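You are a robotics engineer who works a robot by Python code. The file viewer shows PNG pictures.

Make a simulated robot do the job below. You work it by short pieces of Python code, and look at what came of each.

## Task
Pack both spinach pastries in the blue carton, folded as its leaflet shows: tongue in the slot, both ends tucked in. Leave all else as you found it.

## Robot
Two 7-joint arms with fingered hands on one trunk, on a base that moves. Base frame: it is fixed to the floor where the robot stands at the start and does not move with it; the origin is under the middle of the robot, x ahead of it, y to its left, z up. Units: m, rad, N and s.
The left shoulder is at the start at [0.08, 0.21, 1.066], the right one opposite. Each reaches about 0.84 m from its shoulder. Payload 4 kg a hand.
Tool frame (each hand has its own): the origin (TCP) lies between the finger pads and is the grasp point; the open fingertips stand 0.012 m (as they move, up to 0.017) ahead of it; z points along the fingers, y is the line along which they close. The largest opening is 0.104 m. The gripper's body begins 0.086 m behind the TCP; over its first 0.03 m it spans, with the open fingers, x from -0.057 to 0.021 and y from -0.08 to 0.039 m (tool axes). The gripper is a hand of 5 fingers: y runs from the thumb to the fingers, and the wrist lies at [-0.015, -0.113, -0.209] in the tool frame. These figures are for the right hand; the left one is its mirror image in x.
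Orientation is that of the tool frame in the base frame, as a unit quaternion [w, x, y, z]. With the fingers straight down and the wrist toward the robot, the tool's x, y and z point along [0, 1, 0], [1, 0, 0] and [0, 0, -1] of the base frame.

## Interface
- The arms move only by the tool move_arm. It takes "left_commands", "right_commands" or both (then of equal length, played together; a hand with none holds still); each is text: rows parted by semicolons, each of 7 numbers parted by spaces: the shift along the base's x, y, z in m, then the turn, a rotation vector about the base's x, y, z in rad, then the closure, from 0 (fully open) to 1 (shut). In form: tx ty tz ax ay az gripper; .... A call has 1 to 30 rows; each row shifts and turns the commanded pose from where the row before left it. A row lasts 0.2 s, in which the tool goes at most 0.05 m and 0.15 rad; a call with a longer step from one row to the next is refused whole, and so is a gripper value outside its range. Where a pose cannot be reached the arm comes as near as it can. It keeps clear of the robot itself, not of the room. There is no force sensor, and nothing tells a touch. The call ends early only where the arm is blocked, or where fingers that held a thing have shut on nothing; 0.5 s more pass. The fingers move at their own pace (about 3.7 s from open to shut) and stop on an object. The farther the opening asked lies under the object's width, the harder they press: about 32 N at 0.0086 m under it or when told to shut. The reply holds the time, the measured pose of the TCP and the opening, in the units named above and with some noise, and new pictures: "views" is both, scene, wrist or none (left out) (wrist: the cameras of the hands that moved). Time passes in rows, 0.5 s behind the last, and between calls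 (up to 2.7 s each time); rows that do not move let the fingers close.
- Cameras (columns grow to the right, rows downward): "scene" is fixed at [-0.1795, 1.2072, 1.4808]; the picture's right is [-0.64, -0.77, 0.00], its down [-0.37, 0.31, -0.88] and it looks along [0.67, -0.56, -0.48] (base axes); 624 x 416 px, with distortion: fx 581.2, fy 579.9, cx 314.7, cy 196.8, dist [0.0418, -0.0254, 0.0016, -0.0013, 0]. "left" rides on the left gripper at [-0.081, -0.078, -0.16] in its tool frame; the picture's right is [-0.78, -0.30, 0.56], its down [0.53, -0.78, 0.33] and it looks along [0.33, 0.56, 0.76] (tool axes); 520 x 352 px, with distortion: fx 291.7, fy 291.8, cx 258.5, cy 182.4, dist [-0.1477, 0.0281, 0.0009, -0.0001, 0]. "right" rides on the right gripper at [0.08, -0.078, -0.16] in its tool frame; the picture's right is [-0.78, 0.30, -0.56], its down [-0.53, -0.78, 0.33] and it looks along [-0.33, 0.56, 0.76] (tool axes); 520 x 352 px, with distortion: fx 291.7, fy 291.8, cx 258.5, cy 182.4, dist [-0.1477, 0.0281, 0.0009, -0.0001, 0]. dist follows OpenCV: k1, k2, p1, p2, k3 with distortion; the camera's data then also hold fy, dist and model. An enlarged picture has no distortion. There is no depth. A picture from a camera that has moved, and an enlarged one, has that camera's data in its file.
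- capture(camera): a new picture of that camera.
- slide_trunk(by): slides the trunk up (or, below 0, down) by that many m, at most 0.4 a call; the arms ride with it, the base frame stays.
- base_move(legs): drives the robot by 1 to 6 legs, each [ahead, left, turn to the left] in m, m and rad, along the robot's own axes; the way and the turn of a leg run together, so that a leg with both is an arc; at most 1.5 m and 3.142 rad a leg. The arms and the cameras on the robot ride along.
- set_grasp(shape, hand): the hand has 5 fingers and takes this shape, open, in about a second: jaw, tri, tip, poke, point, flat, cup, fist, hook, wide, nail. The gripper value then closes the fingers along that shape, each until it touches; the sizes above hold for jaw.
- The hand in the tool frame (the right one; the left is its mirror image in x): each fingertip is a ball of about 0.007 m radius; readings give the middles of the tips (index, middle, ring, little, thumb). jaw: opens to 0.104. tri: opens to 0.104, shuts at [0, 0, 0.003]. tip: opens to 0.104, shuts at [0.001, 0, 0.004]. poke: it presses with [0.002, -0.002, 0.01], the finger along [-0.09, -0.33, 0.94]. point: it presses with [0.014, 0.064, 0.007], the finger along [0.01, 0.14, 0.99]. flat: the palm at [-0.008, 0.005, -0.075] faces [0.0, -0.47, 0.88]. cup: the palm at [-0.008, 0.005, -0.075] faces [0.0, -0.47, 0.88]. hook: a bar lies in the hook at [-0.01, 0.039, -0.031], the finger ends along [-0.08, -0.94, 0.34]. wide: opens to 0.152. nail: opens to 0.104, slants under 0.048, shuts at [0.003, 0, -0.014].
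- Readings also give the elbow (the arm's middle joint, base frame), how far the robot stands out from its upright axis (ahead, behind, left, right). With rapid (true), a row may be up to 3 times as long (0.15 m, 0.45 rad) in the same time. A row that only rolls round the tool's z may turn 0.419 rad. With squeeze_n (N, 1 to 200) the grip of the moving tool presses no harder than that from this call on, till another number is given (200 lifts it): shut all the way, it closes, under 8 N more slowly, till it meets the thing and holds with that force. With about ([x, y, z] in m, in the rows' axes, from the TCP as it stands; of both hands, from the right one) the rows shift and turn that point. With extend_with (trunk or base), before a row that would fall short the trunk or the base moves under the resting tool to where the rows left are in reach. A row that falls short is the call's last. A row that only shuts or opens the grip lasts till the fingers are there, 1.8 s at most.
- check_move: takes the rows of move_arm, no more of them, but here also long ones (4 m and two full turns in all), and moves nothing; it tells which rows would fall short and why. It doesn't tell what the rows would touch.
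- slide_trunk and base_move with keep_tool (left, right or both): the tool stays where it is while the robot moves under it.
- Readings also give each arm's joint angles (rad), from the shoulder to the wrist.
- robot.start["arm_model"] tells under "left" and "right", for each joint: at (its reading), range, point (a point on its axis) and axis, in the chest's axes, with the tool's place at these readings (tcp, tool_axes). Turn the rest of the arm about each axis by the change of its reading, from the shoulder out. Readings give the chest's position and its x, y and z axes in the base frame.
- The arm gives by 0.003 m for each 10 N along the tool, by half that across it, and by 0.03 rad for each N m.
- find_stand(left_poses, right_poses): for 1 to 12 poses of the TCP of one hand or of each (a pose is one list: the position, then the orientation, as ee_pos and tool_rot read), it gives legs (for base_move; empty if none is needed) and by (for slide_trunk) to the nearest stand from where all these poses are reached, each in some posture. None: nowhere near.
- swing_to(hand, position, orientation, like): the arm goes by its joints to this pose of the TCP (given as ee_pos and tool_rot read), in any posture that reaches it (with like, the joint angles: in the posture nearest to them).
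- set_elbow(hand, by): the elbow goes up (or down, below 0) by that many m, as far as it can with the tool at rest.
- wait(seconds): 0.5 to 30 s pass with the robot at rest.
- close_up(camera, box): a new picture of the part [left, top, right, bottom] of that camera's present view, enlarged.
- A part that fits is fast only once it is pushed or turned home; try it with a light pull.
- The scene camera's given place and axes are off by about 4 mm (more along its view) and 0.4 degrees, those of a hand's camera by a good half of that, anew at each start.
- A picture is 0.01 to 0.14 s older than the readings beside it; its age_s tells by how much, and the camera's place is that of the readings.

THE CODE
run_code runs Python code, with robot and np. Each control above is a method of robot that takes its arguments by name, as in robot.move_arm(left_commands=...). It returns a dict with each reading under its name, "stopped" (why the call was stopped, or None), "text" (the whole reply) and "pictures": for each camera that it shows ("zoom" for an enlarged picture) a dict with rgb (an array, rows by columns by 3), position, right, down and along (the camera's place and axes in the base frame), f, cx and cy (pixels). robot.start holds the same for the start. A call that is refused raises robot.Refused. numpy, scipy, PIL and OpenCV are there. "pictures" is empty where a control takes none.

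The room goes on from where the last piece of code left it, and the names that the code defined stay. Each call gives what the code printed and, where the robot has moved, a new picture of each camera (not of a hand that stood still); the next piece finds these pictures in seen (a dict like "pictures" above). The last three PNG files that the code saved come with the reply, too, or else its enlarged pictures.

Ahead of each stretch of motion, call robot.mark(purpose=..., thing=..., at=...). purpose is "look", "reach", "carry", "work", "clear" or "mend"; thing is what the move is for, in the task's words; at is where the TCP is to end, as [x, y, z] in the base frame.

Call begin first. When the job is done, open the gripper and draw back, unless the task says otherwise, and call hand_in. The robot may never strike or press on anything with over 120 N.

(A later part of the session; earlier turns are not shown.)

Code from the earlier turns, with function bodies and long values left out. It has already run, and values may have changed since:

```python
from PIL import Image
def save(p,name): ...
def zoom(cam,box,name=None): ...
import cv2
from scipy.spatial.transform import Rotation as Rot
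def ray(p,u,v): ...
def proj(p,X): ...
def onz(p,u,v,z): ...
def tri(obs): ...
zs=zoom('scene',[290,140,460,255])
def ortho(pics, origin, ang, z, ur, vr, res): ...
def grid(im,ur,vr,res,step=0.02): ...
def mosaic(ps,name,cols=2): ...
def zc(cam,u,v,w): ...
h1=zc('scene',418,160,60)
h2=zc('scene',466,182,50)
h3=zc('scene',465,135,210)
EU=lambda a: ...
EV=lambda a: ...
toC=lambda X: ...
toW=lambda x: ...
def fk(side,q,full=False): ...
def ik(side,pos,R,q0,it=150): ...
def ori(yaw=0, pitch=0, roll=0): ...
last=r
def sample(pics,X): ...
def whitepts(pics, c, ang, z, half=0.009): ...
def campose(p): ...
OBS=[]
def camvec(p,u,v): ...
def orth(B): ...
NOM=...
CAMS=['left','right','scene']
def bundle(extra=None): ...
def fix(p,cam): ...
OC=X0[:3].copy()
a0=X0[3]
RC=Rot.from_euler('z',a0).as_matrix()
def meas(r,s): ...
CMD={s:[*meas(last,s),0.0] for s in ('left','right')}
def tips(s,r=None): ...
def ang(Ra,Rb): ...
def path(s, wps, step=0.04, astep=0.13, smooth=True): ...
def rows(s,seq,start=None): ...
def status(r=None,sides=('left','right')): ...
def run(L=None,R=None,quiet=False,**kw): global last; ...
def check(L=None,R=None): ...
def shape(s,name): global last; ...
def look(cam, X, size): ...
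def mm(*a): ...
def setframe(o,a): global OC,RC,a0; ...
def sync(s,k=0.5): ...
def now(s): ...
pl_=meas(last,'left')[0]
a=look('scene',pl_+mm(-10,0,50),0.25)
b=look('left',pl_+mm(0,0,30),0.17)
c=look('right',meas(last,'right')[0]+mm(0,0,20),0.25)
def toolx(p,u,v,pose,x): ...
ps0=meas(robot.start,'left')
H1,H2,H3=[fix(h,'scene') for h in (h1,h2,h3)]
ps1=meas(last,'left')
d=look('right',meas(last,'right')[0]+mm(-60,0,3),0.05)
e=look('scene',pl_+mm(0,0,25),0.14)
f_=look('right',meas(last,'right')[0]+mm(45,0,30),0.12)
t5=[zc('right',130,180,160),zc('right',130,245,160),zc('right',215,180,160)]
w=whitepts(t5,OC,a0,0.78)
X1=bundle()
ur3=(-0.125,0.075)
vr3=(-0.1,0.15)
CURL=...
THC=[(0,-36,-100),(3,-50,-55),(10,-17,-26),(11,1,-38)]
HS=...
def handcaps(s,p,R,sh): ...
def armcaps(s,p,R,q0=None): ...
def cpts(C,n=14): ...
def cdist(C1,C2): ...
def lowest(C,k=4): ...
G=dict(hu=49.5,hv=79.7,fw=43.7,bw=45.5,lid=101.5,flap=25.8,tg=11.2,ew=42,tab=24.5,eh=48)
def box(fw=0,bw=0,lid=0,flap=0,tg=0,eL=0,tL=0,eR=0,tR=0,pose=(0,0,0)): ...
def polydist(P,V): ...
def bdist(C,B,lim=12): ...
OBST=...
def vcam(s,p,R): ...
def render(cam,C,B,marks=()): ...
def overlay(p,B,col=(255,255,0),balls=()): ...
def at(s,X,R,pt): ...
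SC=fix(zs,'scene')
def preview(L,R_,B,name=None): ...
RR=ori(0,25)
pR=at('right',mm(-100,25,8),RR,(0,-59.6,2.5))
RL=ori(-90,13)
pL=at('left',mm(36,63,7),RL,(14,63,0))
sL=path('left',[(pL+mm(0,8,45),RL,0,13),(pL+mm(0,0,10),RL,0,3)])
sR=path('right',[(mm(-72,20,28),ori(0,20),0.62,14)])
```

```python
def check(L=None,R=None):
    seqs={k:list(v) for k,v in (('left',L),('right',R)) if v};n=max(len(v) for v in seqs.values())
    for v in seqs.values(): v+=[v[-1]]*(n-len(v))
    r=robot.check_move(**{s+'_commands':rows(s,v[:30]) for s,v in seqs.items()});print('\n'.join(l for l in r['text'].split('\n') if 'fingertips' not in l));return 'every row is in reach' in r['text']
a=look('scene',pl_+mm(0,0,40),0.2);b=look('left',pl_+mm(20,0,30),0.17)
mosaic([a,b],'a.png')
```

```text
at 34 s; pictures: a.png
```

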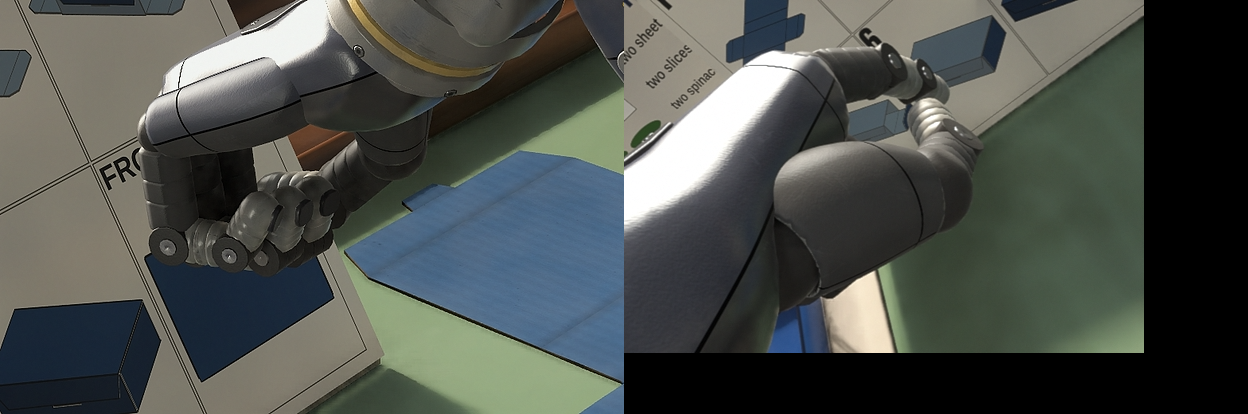

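```python
ps1=meas(last,'left')
for n,u,v,x in (('PIP',895-624,60,-19),('DIP',927-624,72,-20),('thIP',960-624,133,-24)): print(n,toolx(b,u,v,ps1,x))
HS['point']=dict(CURL,idx=[(6,27,-77),(12,57,-44),(13,62,-19),(14,64.4,-0.7)],th=[(0,-36,-95),(12,-20,-50),(17,12,-27),(19,33,-26)])
PT=(14,64.4,-0.7)
RL=ori(-90,16);pL=at('left',mm(36,63,7),RL,PT)
sL=path('left',[(pL+mm(0,8,45),RL,0,13),(pL+mm(0,0,10),RL,0,3)])
sR=path('right',[(mm(-72,20,28),ori(0,20),0.62,16)])
if check(sL,sR):
    r=run(sL,sR)
    pr_=now('right')[0]
    a=look('left',pr_+mm(0,0,10),0.16);b=look('right',pr_+mm(0,0,10),0.12);c=look('right',mm(36,100,40),0.2)
    mosaic([overlay(a,box(),balls=tips('right')),overlay(b,box(),balls=tips('right')),overlay(c,box(),balls=tips('left'))],'a.png')
```

```text
PIP [-19.   57.7 -35.4]
DIP [-20.   64.4 -13. ]
thIP [-24.   27.7 -15.1]
every row is in reach
t 38.5 stopped None
left pos [ 50.1 124.8  -0.3] err [0.1 0.1 1.2] rot [-0.003  0.002  0.002] w 0.0961 q [0.682, 0.712, -0.932, 0.997, 1.485, -1.473, -1.604]
  tool tips [[-14.1, 62.6, 0.0], [9.3, -7.1, -57.1], [24.8, -10.6, -62.7], [37.6, -9.3, -66.6], [-17.5, 31.1, -27.2]]
  tips [[36.2, 64.7, 17.2], [59.5, 147.5, 52.6], [75.0, 152.5, 57.0], [87.8, 152.4, 61.0], [32.7, 102.5, 34.5]]
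right pos [-72.   21.1  27.3] err [ 0.   1.1 -0.7] rot [ 0.001  0.002 -0.001] w 0.0406 q [-1.37, -0.024, 0.253, 1.766, -0.895, -1.302, 1.173]
  tool tips [[0.9, 27.2, -14.2], [-8.9, -4.1, -47.4], [-25.3, -7.2, -54.7], [-35.6, -7.6, -62.2], [1.6, -28.3, -15.5]]
  tips [[-51.2, 21.9, 49.9], [-91.9, 12.1, 70.5], [-97.3, -4.3, 76.3], [-100.3, -14.6, 83.2], [-103.8, 22.7, 32.3]]
at 39 s; pictures: scene, right, left, a.png
```

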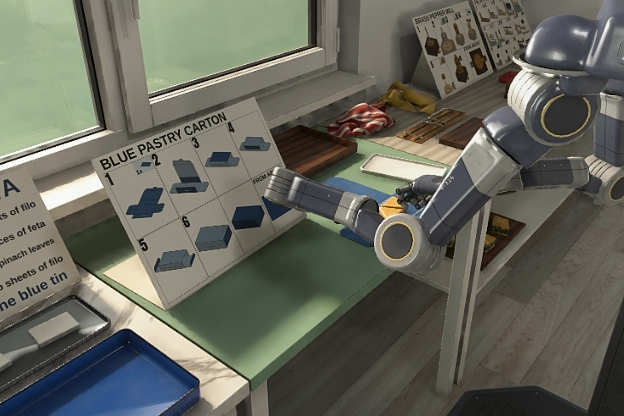

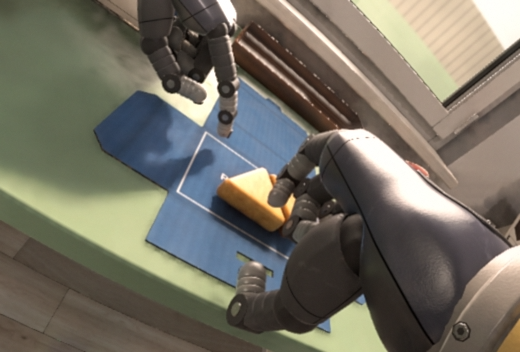

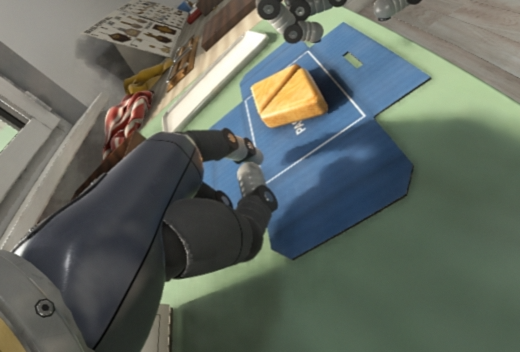

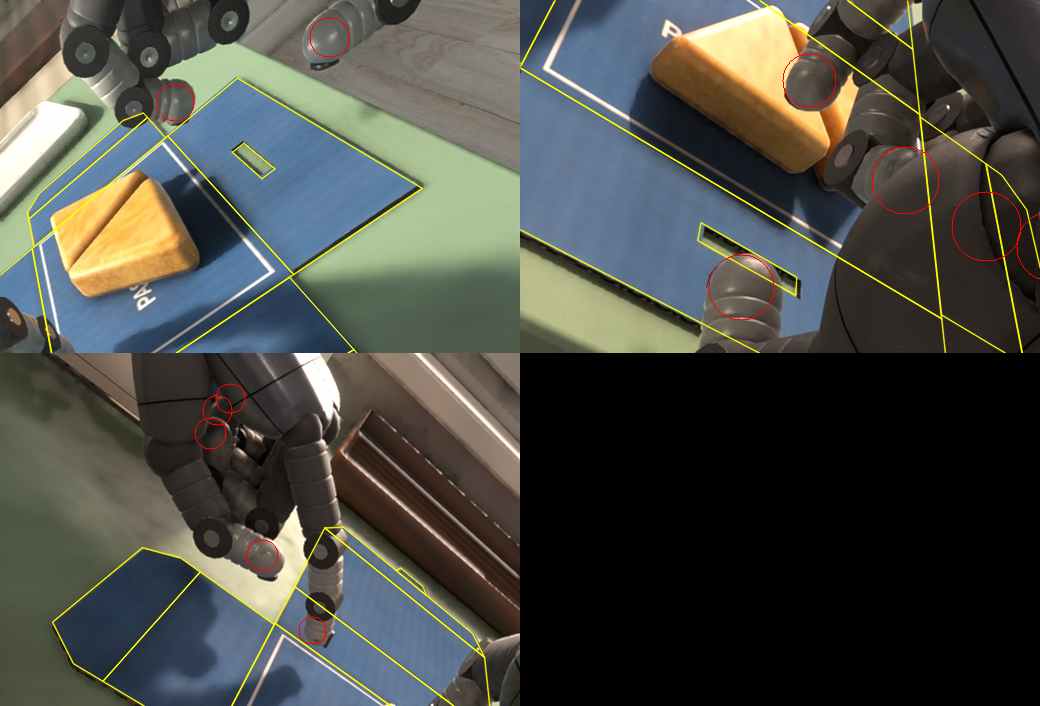

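```python
def vview(p,X,size,px=620,up=(0,0,1),ratio=0.75):
    # the same picture, turned so that it looks at X with 'up' up
    al=toW(X)-p['position'];d=np.linalg.norm(al);al/=d;ri=np.cross(al,RC@np.array(up,float));ri/=np.linalg.norm(ri);dn=np.cross(al,ri)
    h=int(px*ratio);f=px*d/size;U,V=np.meshgrid(np.arange(px),np.arange(h))
    P=p['position']+al+((U-px/2)/f)[...,None]*ri+((V-h/2)/f)[...,None]*dn
    uv=proj(p,P.reshape(-1,3)).reshape(h,px,2).astype(np.float32)
    return dict(position=p['position'],right=ri,down=dn,along=al,f=f,cx=px/2,cy=h/2,rgb=cv2.remap(p['rgb'],uv[...,0],uv[...,1],cv2.INTER_CUBIC)),uv
def see(cam,X,size,px=620,up=(0,0,1),gam=0.8,ratio=0.75):
    full=fix(robot.capture(camera=cam)['pictures'][cam],cam);z=look(cam,X,size*1.25)
    a,_=vview(full,X,size,px,up,ratio);b,uv=vview(z,X,size,px,up,ratio);h,w=z['rgb'].shape[:2]
    m=(uv[...,0]>1)&(uv[...,0]<w-2)&(uv[...,1]>1)&(uv[...,1]<h-2);a['rgb'][m]=b['rgb'][m]
    a['rgb']=(255*(a['rgb']/255.)**gam).astype(np.uint8);return a
def onpl(p,u,v,axis,val):
    o,d=ray(p,u,v);o=toC(o);d=RC.T@d;return np.round((o+d*(val/1000-o[axis])/d[axis])*1000,1)
def tric(*obs):
    X,e=tri(obs);return np.round(toC(X)*1000,1),np.round(np.array(e)*1000,1)
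T=tips('right')
a=see('left',T[4],0.05);b=see('scene',T[4]+mm(20,0,10),0.11);c=see('left',T[0],0.05);d=see('right',T[4],0.06)
mosaic([a,b,c,d],'a.png');print(toC(a['position']),RC.T@a['along'])
e=see('right',mm(-93,75,0),0.03);f_=see('left',mm(-36,146,0),0.03)
mosaic([e,f_],'b.png');print(RC.T@e['along'],RC.T@f_['along'])
```

```text
[-0.0292  0.2371  0.1313] [-0.3013 -0.8658 -0.3996]
[ 0.5713 -0.1411 -0.8085] [-0.0424 -0.5696 -0.8209]
at 39 s; pictures: a.png, b.png
```

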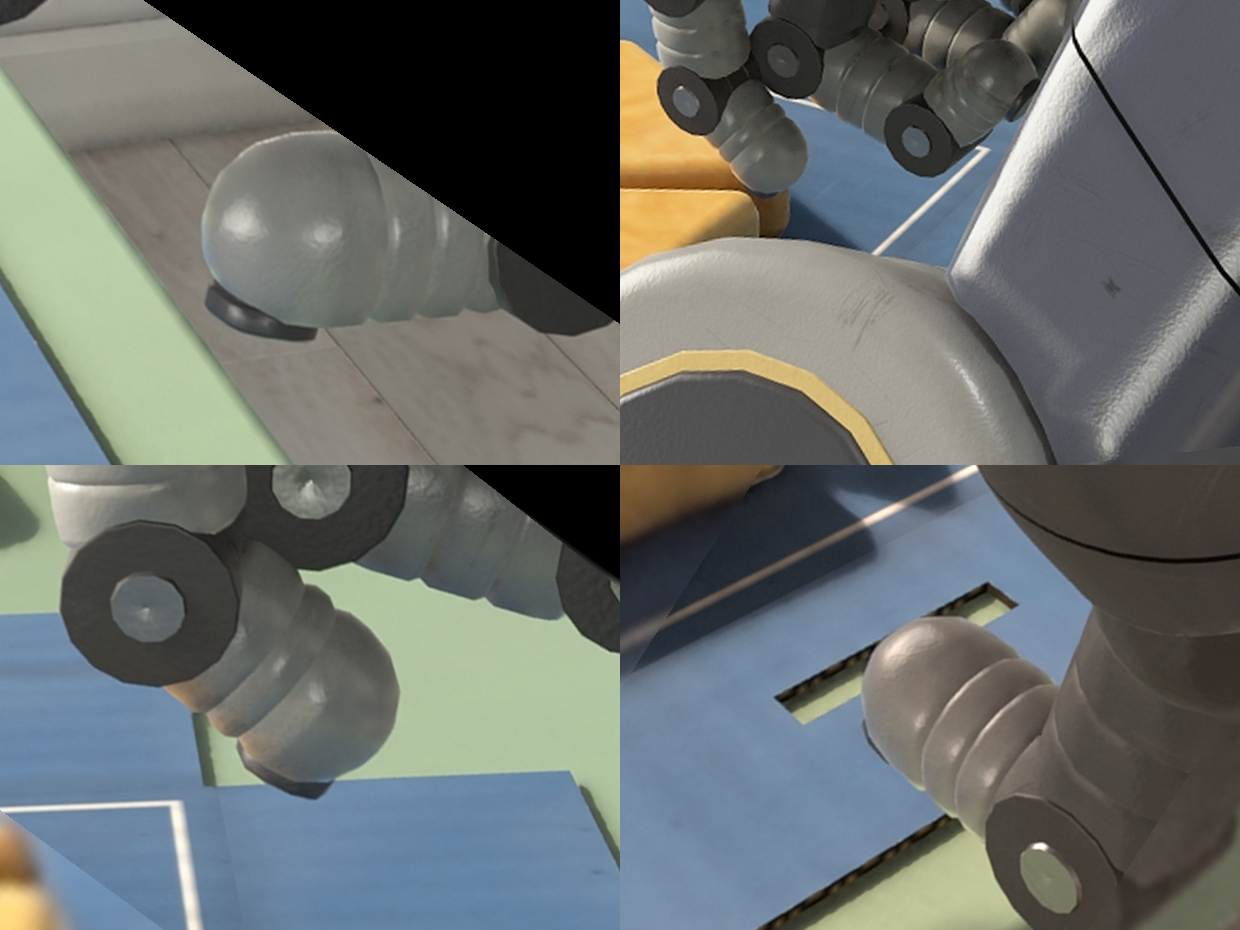

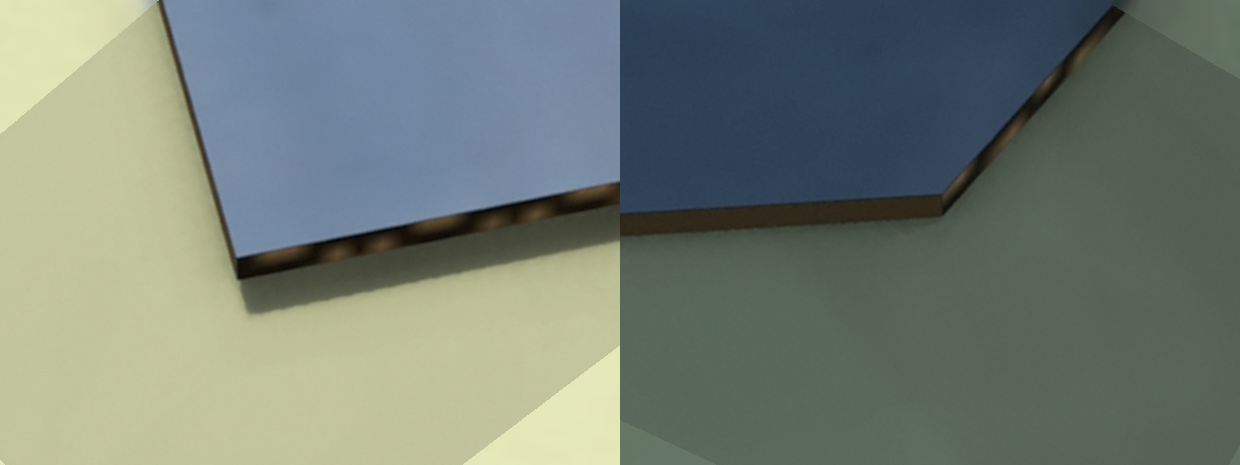

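```python
HS['nail']=dict(CURL,idx=[(6,27,-77),(3,52,-45),(1,45.5,-21),(1,27.2,-14.2)],th=[(0,-36,-100),(0,-36,-60),(1,-49,-23),(1.6,-28.3,-15.5)])
TN=(1.6,-28.3,-15.5)
RR=ori(0,5);pR=at('right',mm(-100,64,6),RR,TN)
preview((pL,RL,'point'),(pR,RR,'nail'),box())
robot.mark(purpose='reach',thing='front wall of the blue carton',at=toW(pR).tolist())
sL=path('left',[(pL+mm(0,0,0),RL,0,3),(pL+mm(0,0,-4),RL,0,3)])
sR=path('right',[(pR+mm(0,0,25),RR,0.62,3),(pR+mm(0,0,4),RR,0.62,2),(pR,RR,0.62,2)])
if check(sL,sR):
    r=run(sL,sR)
    T=tips('right')
    a=see('left',T[4],0.05);b=see('right',mm(36,63,10),0.06);c=see('left',T[0],0.07);d=see('right',T[4],0.05)
    mosaic([a,b,c,d],'a.png');print(now('left')[0]-CMD['left'][0],now('right')[0]-CMD['right'][0])
```

```text
L (array([ 0.7 ,  0.74, -1.03,  0.94,  1.56, -1.42, -1.65]), 0.0, 0.58) [(-0.3, 'l_idx2'), (6.7, 'l_mid1'), (7.4, 'l_mid2')] {'base': (-0.3, 'l_idx2'), 'bw': (7.9, 'l_idx2'), 'eL': (7.8, 'l_th1'), 'tL': (7.9, 'l_th1')} {}
R (array([-1.09,  0.19,  0.07,  1.57, -0.64, -1.37,  1.03]), 0.0, 0.64) [(-2.0, 'r_th2'), (1.7, 'r_th1'), (2.2, 'r_idx2')] {'base': (2.2, 'r_idx2'), 'fw': (1.1, 'r_th2'), 'eL': (11.6, 'r_idx2')} {}
  LR (44.4, 'l_idx1', 'r_idx0')
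every row is in reach
t 40.3 stopped None
left pos [ 48.5 124.4 -12.4] err [-1.5 -0.3  3.1] rot [-0.009  0.001  0.005] w 0.0 q [0.672, 0.7, -0.927, 0.955, 1.487, -1.459, -1.644]
  tool tips [[-14.7, 63.8, -0.3], [9.3, -7.1, -57.1], [24.8, -10.6, -62.7], [37.6, -9.3, -66.6], [-17.5, 31.1, -27.2]]
  tips [[34.1, 63.2, 6.1], [57.8, 147.5, 40.4], [73.3, 152.5, 44.7], [86.1, 152.4, 48.8], [31.2, 102.2, 22.6]]
right pos [-72.3  62.9  -6.6] err [-1.9  0.5  0.4] rot [-0.     0.003 -0.003] w 0.0406 q [-1.293, 0.19, 0.298, 1.583, -0.667, -1.354, 1.0]
  tool tips [[0.9, 27.2, -14.2], [-8.9, -4.1, -47.4], [-25.3, -7.2, -54.7], [-35.6, -7.6, -62.2], [1.6, -28.3, -15.5]]
  tips [[-46.4, 63.7, 9.9], [-80.4, 54.1, 40.3], [-84.2, 37.7, 47.4], [-85.2, 27.4, 54.8], [-101.8, 64.6, 6.5]]
[-0.0019 -0.0031  0.0028] [-0.0005  0.0006  0.0009]
at 40 s; pictures: scene, right, left, a.png
```

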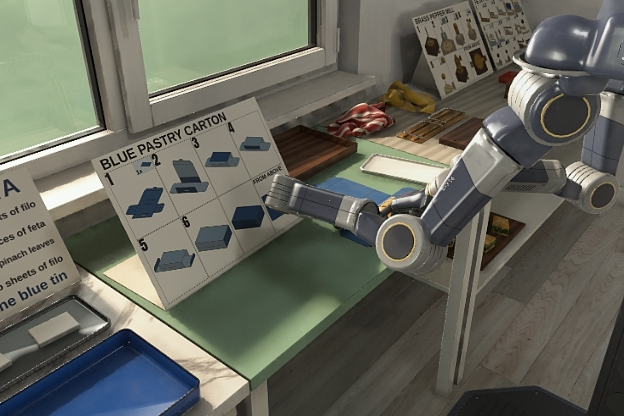

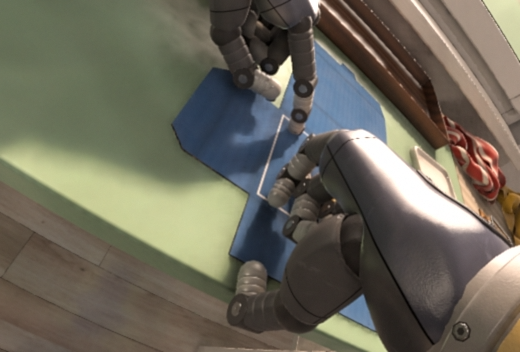

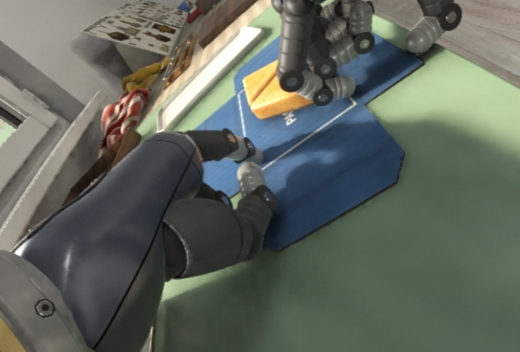

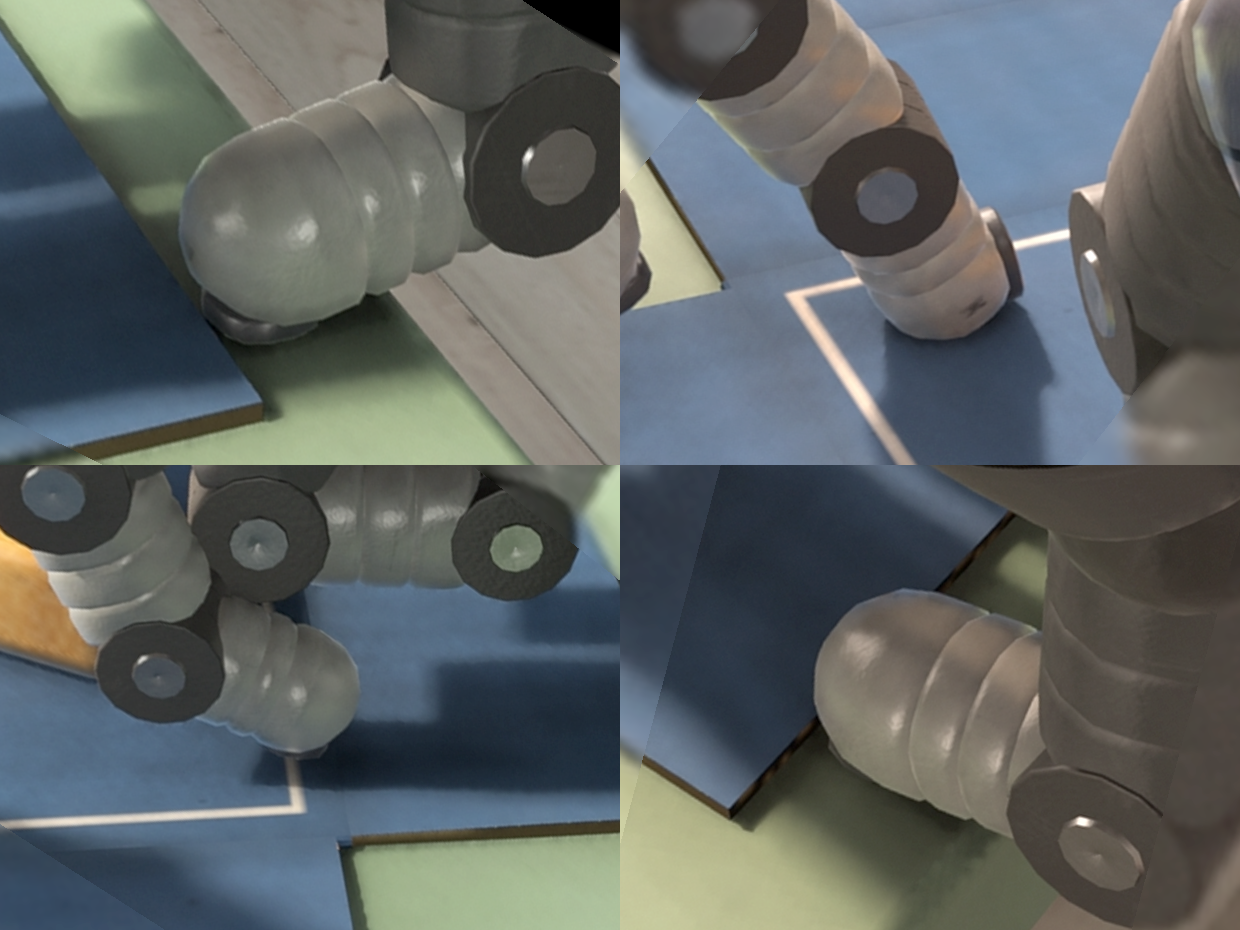

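```python
print(onpl(a,262,402,2,0),onpl(d,730-620,808-465,2,0),tric((a,262,402),(d,730-620,808-465)),onpl(b,724-620,287,2,0),onpl(b,789-620,295,2,0))
print(onpl(a,245,345,2,-1.8),onpl(a,203,310,2,-1.8))
robot.mark(purpose='work',thing='front wall of the blue carton',at=toW(pR+mm(50,0,30)).tolist())
r=run(R=path('right',[(pR+mm(4.5,0,0),RR,0.62,3)]))
T=tips('right')
a=see('left',T[4],0.05);d=see('right',T[4],0.05)
mosaic([overlay(a,box()),overlay(d,box())],'a.png');print(now('left')[0]-CMD['left'][0],now('right')[0]-CMD['right'][0])
```

```text
[-92.8  76.8   0. ] [-92.5  79.4   0. ] (array([-92.4,  79.3,   1.1]), array([0.7, 0.7])) [49.1 80.   0. ] [45.2 74.5  0. ]
[-95.5  66.2  -1.8] [-94.2  59.9  -1.8]
t 41.3 stopped None
right pos [-68.4  63.4  -6. ] err [-2.4  1.   1. ] rot [-0.     0.006 -0.001] w 0.0412 q [-1.283, 0.199, 0.304, 1.573, -0.663, -1.347, 0.988]
  tool tips [[0.9, 27.2, -14.2], [-8.9, -4.1, -47.4], [-25.3, -7.2, -54.7], [-35.6, -7.6, -62.2], [1.6, -28.5, -15.1]]
  tips [[-42.4, 64.3, 10.4], [-76.3, 54.5, 41.0], [-80.0, 38.1, 48.0], [-81.0, 27.8, 55.4], [-98.0, 65.0, 6.8]]
[-0.002  -0.0026  0.0018] [-0.0022  0.0024  0.0017]
at 41 s; pictures: scene, right, left, a.png
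```

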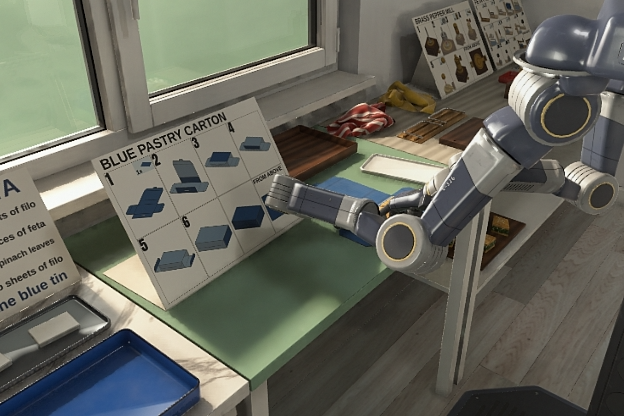

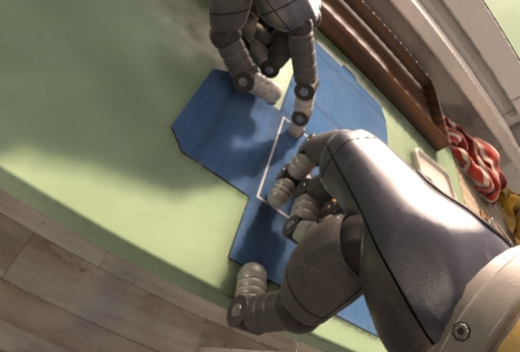

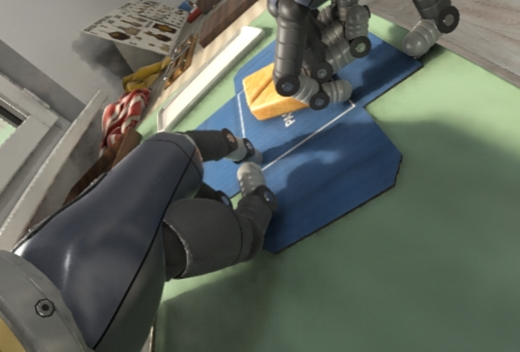

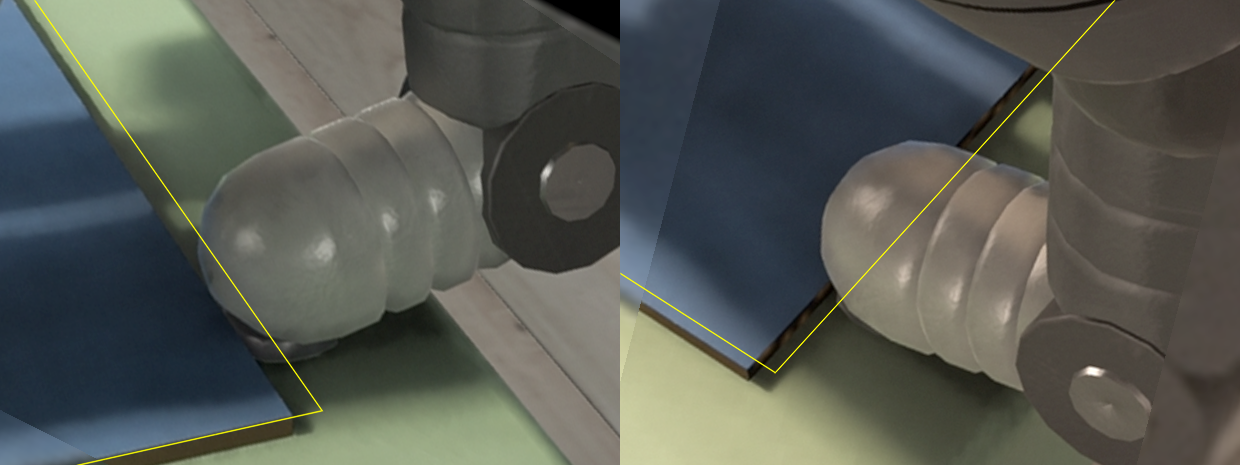

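```python
pS=CMD['right'][0].copy()
def arcF(t,dr=0): 
    t=np.radians(t);return pS+mm(43.7-(43.7-dr)*np.cos(t),0,(43.7-dr)*np.sin(t))
r=run(R=path('right',[(arcF(4),RR,0.62),(arcF(9),RR,0.62),(arcF(16,0.3),RR,0.62),(arcF(25,0.5),RR,0.62)]))
T=tips('right')
a=see('left',T[4]+mm(20,0,-10),0.1);d=see('right',T[4]+mm(20,0,-10),0.1)
mosaic([overlay(a,box(22,pose=(2,0,0))),overlay(d,box(22,pose=(2,0,0)))],'a.png');print(now('left')[0]-CMD['left'][0],now('right')[0]-CMD['right'][0])
```

```text
t 42.6 stopped None
right pos [-64.3  64.5  10.5] err [-2.9  2.1 -0.7] rot [-0.003  0.004 -0.001] w 0.0412 q [-1.272, 0.225, 0.302, 1.602, -0.661, -1.382, 0.946]
  tool tips [[0.9, 27.2, -14.2], [-8.9, -4.1, -47.4], [-25.3, -7.2, -54.7], [-35.6, -7.6, -62.2], [2.5, -29.6, -14.8]]
  tips [[-38.4, 65.4, 27.0], [-72.4, 55.7, 57.5], [-76.1, 39.4, 64.5], [-77.1, 29.1, 72.0], [-95.0, 67.0, 22.8]]
[-0.0012 -0.0028  0.0046] [-0.0022  0.0014 -0.0016]
at 43 s; pictures: scene, right, a.png
```

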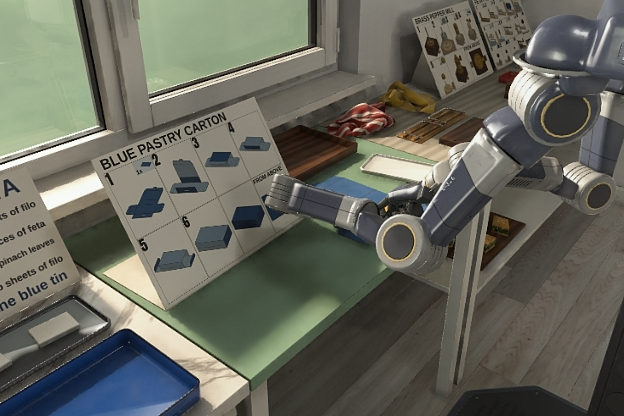

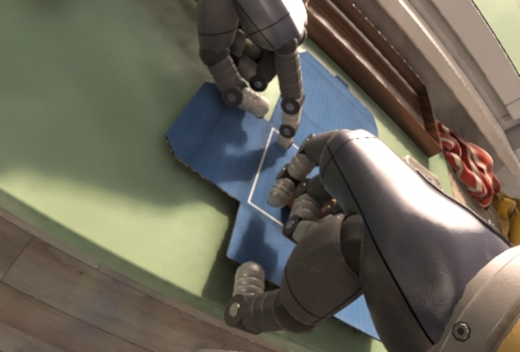

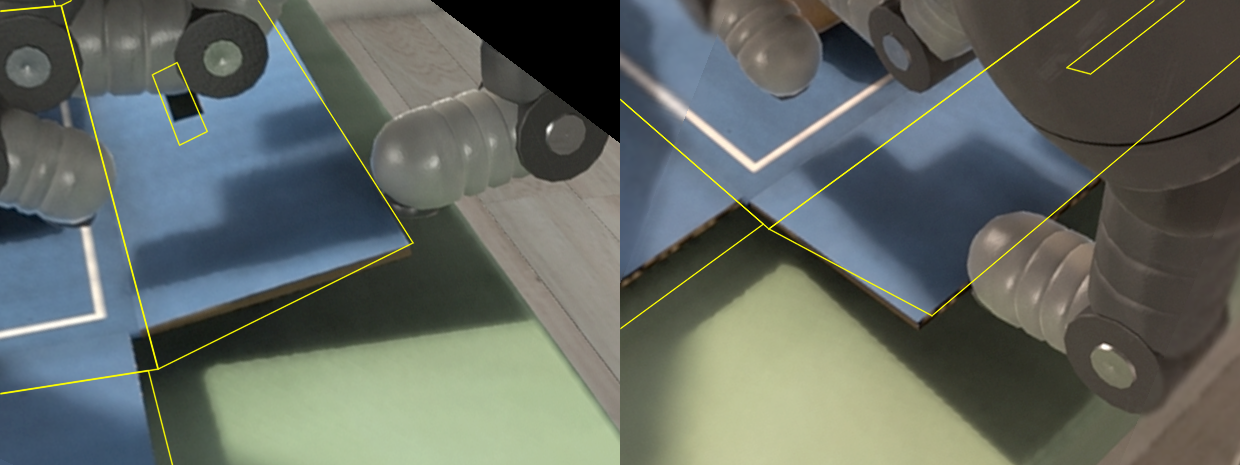

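```python
print(tric((a,410,245),(d,918-620,322)),tric((a,137,332),(d,748-620,202)),tric((a,102,316),(d,755-620,168)))
a=see('left',mm(-10,60,0),0.28,900);d=see('right',mm(-10,70,0),0.25,900)
mosaic([overlay(a,box(22,pose=(2,0,0))),overlay(d,box(22,pose=(2,0,0)))],'a.png')
```

```text
(array([-87.2,  81.8,  16.9]), array([0.5, 0.5])) (array([-45.1,  81.2,   7.7]), array([0.7, 0.7])) (array([-40.5,  75.7,   8. ]), array([0.5, 0.5]))
at 43 s; pictures: a.png
```

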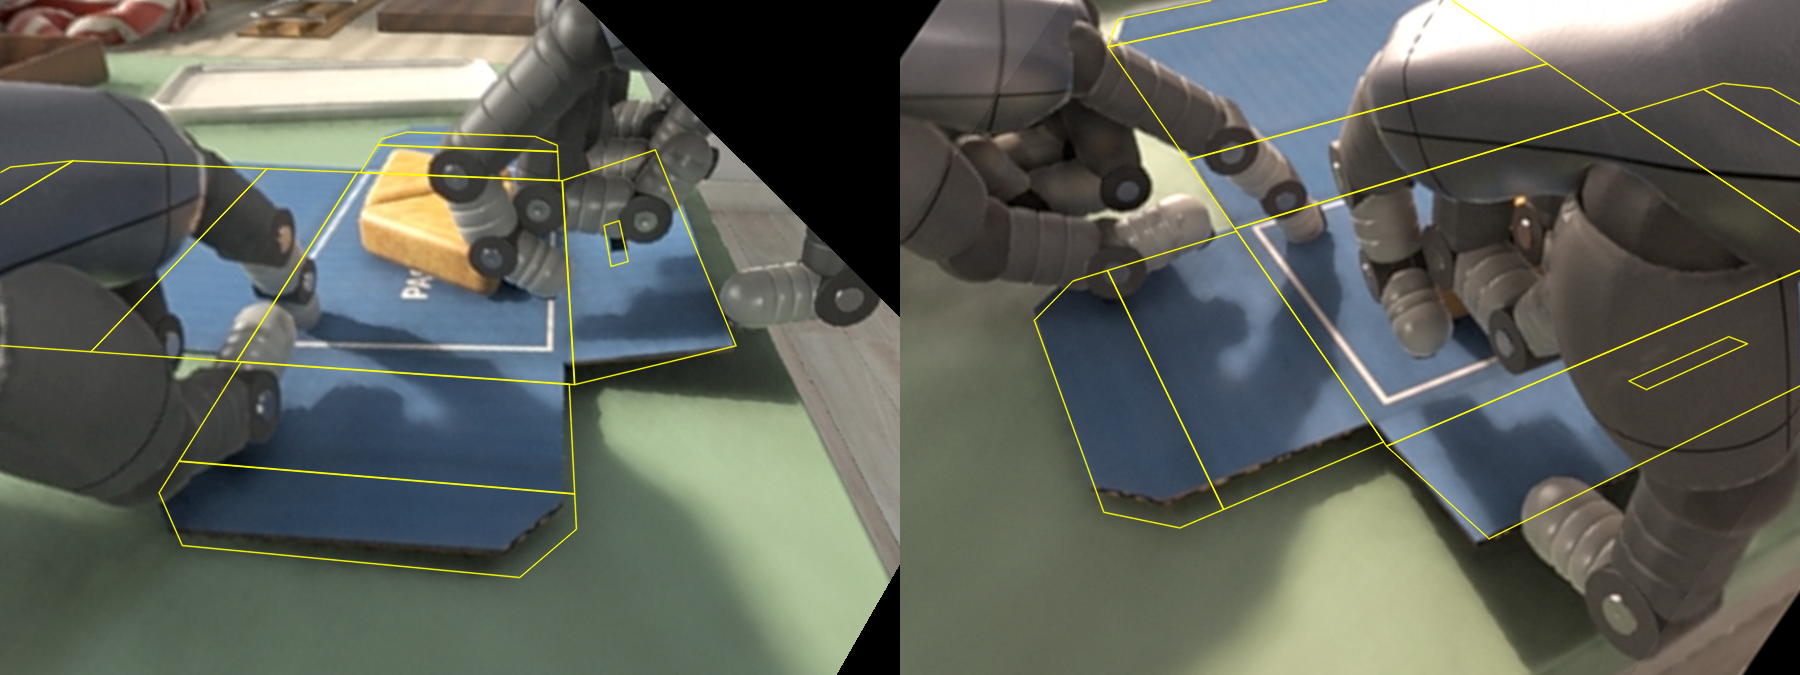

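```python
RR2=ori(0,14);pR2=at('right',mm(-99,29,6.2),RR2,TN)
pL2=at('left',mm(6,51,7),RL,PT)
preview((pL2,RL,'point'),(pR2,RR2,'nail'),box(pose=(3,1,0)))
preview((pL2,RL,'point'),(pR2+mm(45,0,30),RR2,'nail'),box(90,pose=(3,1,0)))
preview((pL2,RL,'point'),(pR2+mm(65,0,30),RR2,'nail'),box(120,pose=(3,1,0)))
robot.mark(purpose='mend',thing='front wall of the blue carton',at=toW(pR2).tolist())
pl0=CMD['left'][0].copy()
sR=path('right',[(arcF(14,-0.5),RR,0.62),(arcF(4,-1),RR,0.62),(arcF(3,-4),RR,0.62),(at('right',mm(-101,58,13),ori(0,12),TN),ori(0,12),0.62,2),(pR2+mm(-2,0,6),RR2,0.62,3),(pR2+mm(-1,0,3),RR2,0.62,3)])
sL=path('left',[(pl0,RL,0,3),(pl0+mm(0,0,10),RL,0,2),(pL2+mm(0,0,6),RL,0,3),(pL2+mm(0,1,-5),RL,0,3)])
r=run(sL,sR)
a=see('left',mm(-40,40,0),0.16,700);d=see('right',mm(-40,60,0),0.16,700)
mosaic([overlay(a,box(0,pose=(3,1,0))),overlay(d,box(0,pose=(3,1,0)))],'a.png');print(now('left')[0]-CMD['left'][0],now('right')[0]-CMD['right'][0])
```

```text
L (array([ 0.8 ,  0.66, -1.1 ,  1.11,  1.52, -1.41, -1.58]), 0.0, 0.6) [(-0.3, 'l_idx2'), (6.7, 'l_mid1'), (7.4, 'l_mid2')] {'base': (-0.3, 'l_idx2'), 'eL': (6.7, 'l_mid1'), 'tL': (8.1, 'l_mid1')} {}
R (array([-1.04,  0.03, -0.  ,  1.67, -0.78, -1.26,  1.12]), 0.0, 0.74) [(-1.8, 'r_th2'), (-1.5, 'r_th1'), (11.1, 'r_idx2')] {'base': (11.1, 'r_idx2'), 'fw': (2.8, 'r_th2')} {}
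  LR (30.8, 'l_idx2', 'r_idx1')
L (array([ 0.8 ,  0.66, -1.1 ,  1.11,  1.52, -1.41, -1.58]), 0.0, 0.6) [(-0.3, 'l_idx2'), (6.7, 'l_mid1'), (7.4, 'l_mid2')] {'base': (-0.3, 'l_idx2'), 'eL': (6.7, 'l_mid1'), 'tL': (8.1, 'l_mid1')} {}
R (array([-1.03,  0.14,  0.13,  1.67, -0.72, -1.24,  0.94]), 0.0, 0.76) [(28.2, 'r_th2'), (28.5, 'r_th1'), (41.1, 'r_idx2')] {'fw': (-0.5, 'r_th2')} {}
  LR (23.2, 'l_idx1', 'r_idx2')
L (array([ 0.8 ,  0.66, -1.1 ,  1.11,  1.52, -1.41, -1.58]), 0.0, 0.6) [(-0.3, 'l_idx2'), (6.7, 'l_mid1'), (7.4, 'l_mid2')] {'base': (-0.3, 'l_idx2'), 'eL': (6.7, 'l_mid1'), 'tL': (8.1, 'l_mid1')} {}
R (array([-1.02,  0.18,  0.18,  1.62, -0.7 , -1.2 ,  0.89]), 0.0, 0.8) [(28.2, 'r_th2'), (28.5, 'r_th1'), (41.1, 'r_idx2')] {'fw': (-0.7, 'r_th2')} {}
  LR (24.6, 'l_idx1', 'r_idx2')
t 45.3 stopped None
left pos [ 18.9 112.3 -12.5] err [-1.1 -1.4  4. ] rot [-0.009  0.001  0.003] w 0.0 q [0.754, 0.597, -0.955, 1.115, 1.414, -1.473, -1.587]
  tool tips [[-13.6, 63.1, -0.7], [9.3, -7.1, -57.1], [24.8, -10.6, -62.7], [37.6, -9.3, -66.6], [-17.5, 31.1, -27.2]]
  tips [[5.5, 52.0, 6.2], [28.2, 135.4, 40.3], [43.7, 140.4, 44.6], [56.5, 140.2, 48.7], [1.5, 90.2, 22.5]]
right pos [-69.3  28.7   2.7] err [-0.5  1.3  1.7] rot [-0.002 -0.    -0.001] w 0.0393 q [-1.306, 0.028, 0.253, 1.691, -0.794, -1.283, 1.119]
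  tool tips [[0.9, 27.2, -14.2], [-8.9, -4.1, -47.4], [-25.3, -7.2, -54.7], [-35.6, -7.6, -62.2], [1.0, -26.3, -14.9]]
  tips [[-46.4, 29.6, 23.1], [-84.8, 19.9, 47.8], [-89.6, 3.5, 54.1], [-91.8, -6.7, 61.3], [-98.4, 29.8, 10.8]]
[-0.0017 -0.0028  0.0031] [0.0001 0.0011 0.0014]
at 45 s; pictures: scene, right, left, a.png
```

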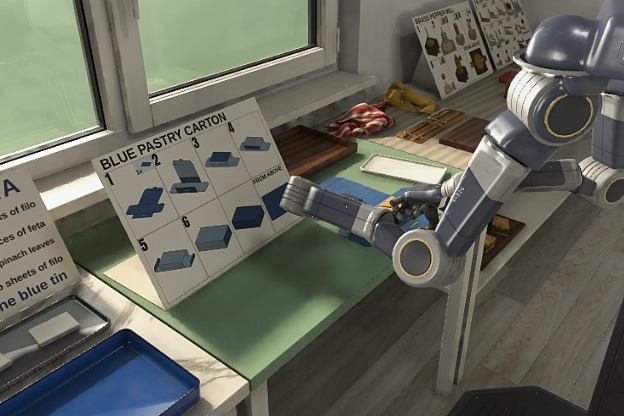

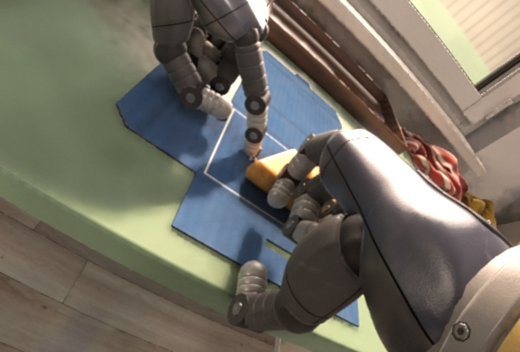

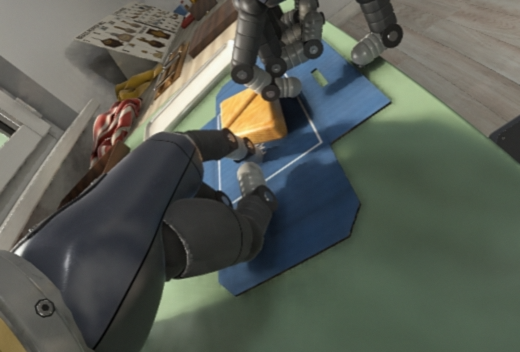

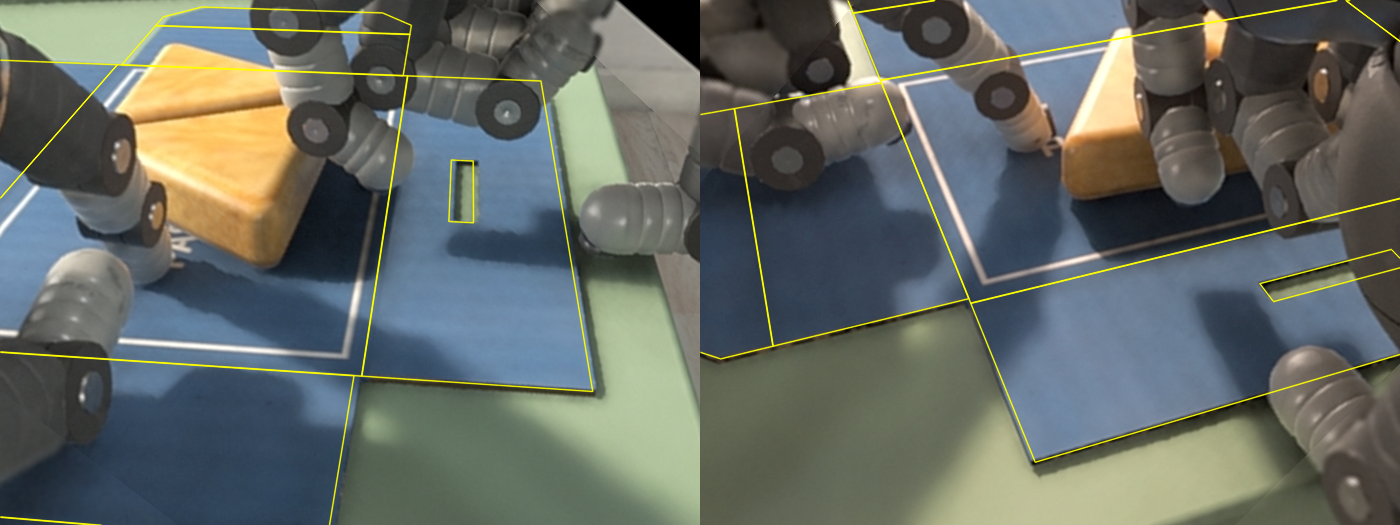

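```python
robot.mark(purpose='work',thing='front wall of the blue carton',at=toW(pR2+mm(65,0,30)).tolist())
p0=CMD['right'][0].copy();pS=p0+mm(6,0,-4)
r=run(R=path('right',[(p0+mm(0.5,0,-4),RR2,0.62,2),(pS,RR2,0.62,3),(pS,RR2,0.62,1),(arcF(4),RR2,0.62),(arcF(9),RR2,0.62),(arcF(16,0.3),RR2,0.62),(arcF(24,0.5),RR2,0.62),(arcF(32,0.8),RR2,0.62),(arcF(40,1),RR2,0.62)]))
def errs(): print('errL',(now('left')[0]-CMD['left'][0])*1000,'errR',(now('right')[0]-CMD['right'][0])*1000)
a=see('left',mm(-50,40,10),0.14,700);d=see('right',mm(-55,60,10),0.14,700)
mosaic([overlay(a,box(38,pose=(3,1,0))),overlay(d,box(38,pose=(3,1,0)))],'a.png');errs()
```

```text
t 48.1 stopped None
right pos [-50.5  28.7  26.3] err [1.3 1.3 1.9] rot [-0.002 -0.    -0.004] w 0.0407 q [-1.262, 0.08, 0.276, 1.723, -0.764, -1.295, 1.009]
  tool tips [[0.9, 27.2, -14.2], [-8.9, -4.1, -47.4], [-25.3, -7.2, -54.7], [-35.6, -7.6, -62.2], [2.6, -28.6, -14.9]]
  tips [[-27.6, 29.5, 46.7], [-66.0, 19.9, 71.3], [-70.8, 3.6, 77.7], [-73.1, -6.7, 84.9], [-81.9, 31.4, 33.9]]
errL [-1.0372 -2.9729  4.0481] errR [0.0133 0.3809 0.0393]
at 48 s; pictures: scene, right, a.png
```

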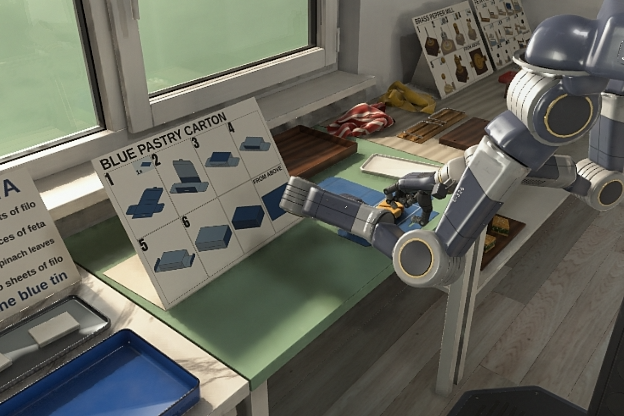

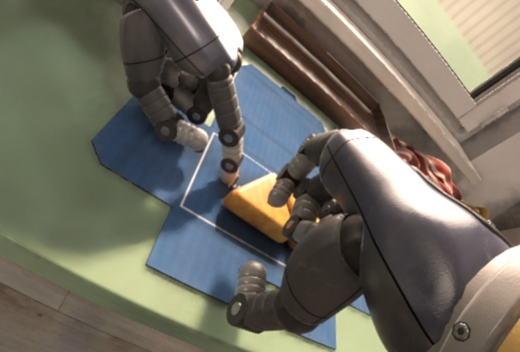

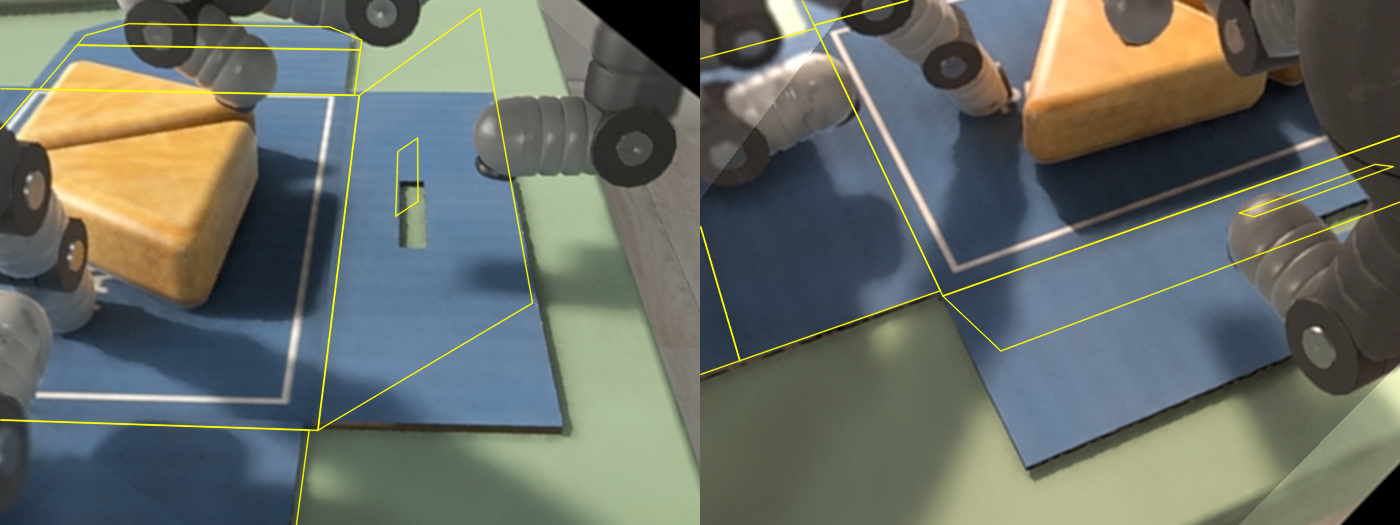

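```python
e=see('right',mm(-90,78,0),0.03)
robot.mark(purpose='mend',thing='front wall of the blue carton',at=toW(at('right',mm(-92.5,64,6),RR,TN)).tolist())
pS=at('right',mm(-92.3,64,5.8),RR,TN)
r=run(R=path('right',[(pS+mm(-8,-8,16),RR,0.62,3),(pS+mm(-6,0,0),RR,0.62,3),(pS,RR,0.62,3)]))
T=tips('right')
a=see('left',T[4],0.05);d=see('right',T[4],0.05)
mosaic([overlay(a,box(pose=(3,1,0))),overlay(d,box(pose=(3,1,0))),e],'a.png');errs()
```

```text
t 50.4 stopped None
right pos [-64.8  63.5  -5.8] err [-2.   1.1  1.4] rot [-0.     0.003 -0.003] w 0.0411 q [-1.307, 0.208, 0.344, 1.566, -0.672, -1.335, 0.977]
  tool tips [[0.9, 27.2, -14.2], [-8.9, -4.1, -47.4], [-25.3, -7.2, -54.7], [-35.6, -7.6, -62.2], [1.6, -29.2, -15.3]]
  tips [[-38.9, 64.3, 10.7], [-72.9, 54.6, 41.1], [-76.6, 38.2, 48.2], [-77.7, 27.9, 55.6], [-95.2, 65.2, 7.0]]
errL [-1.2818 -4.3789  3.403 ] errR [-1.4     1.6027  1.8396]
at 50 s; pictures: scene, right, left, a.png
```

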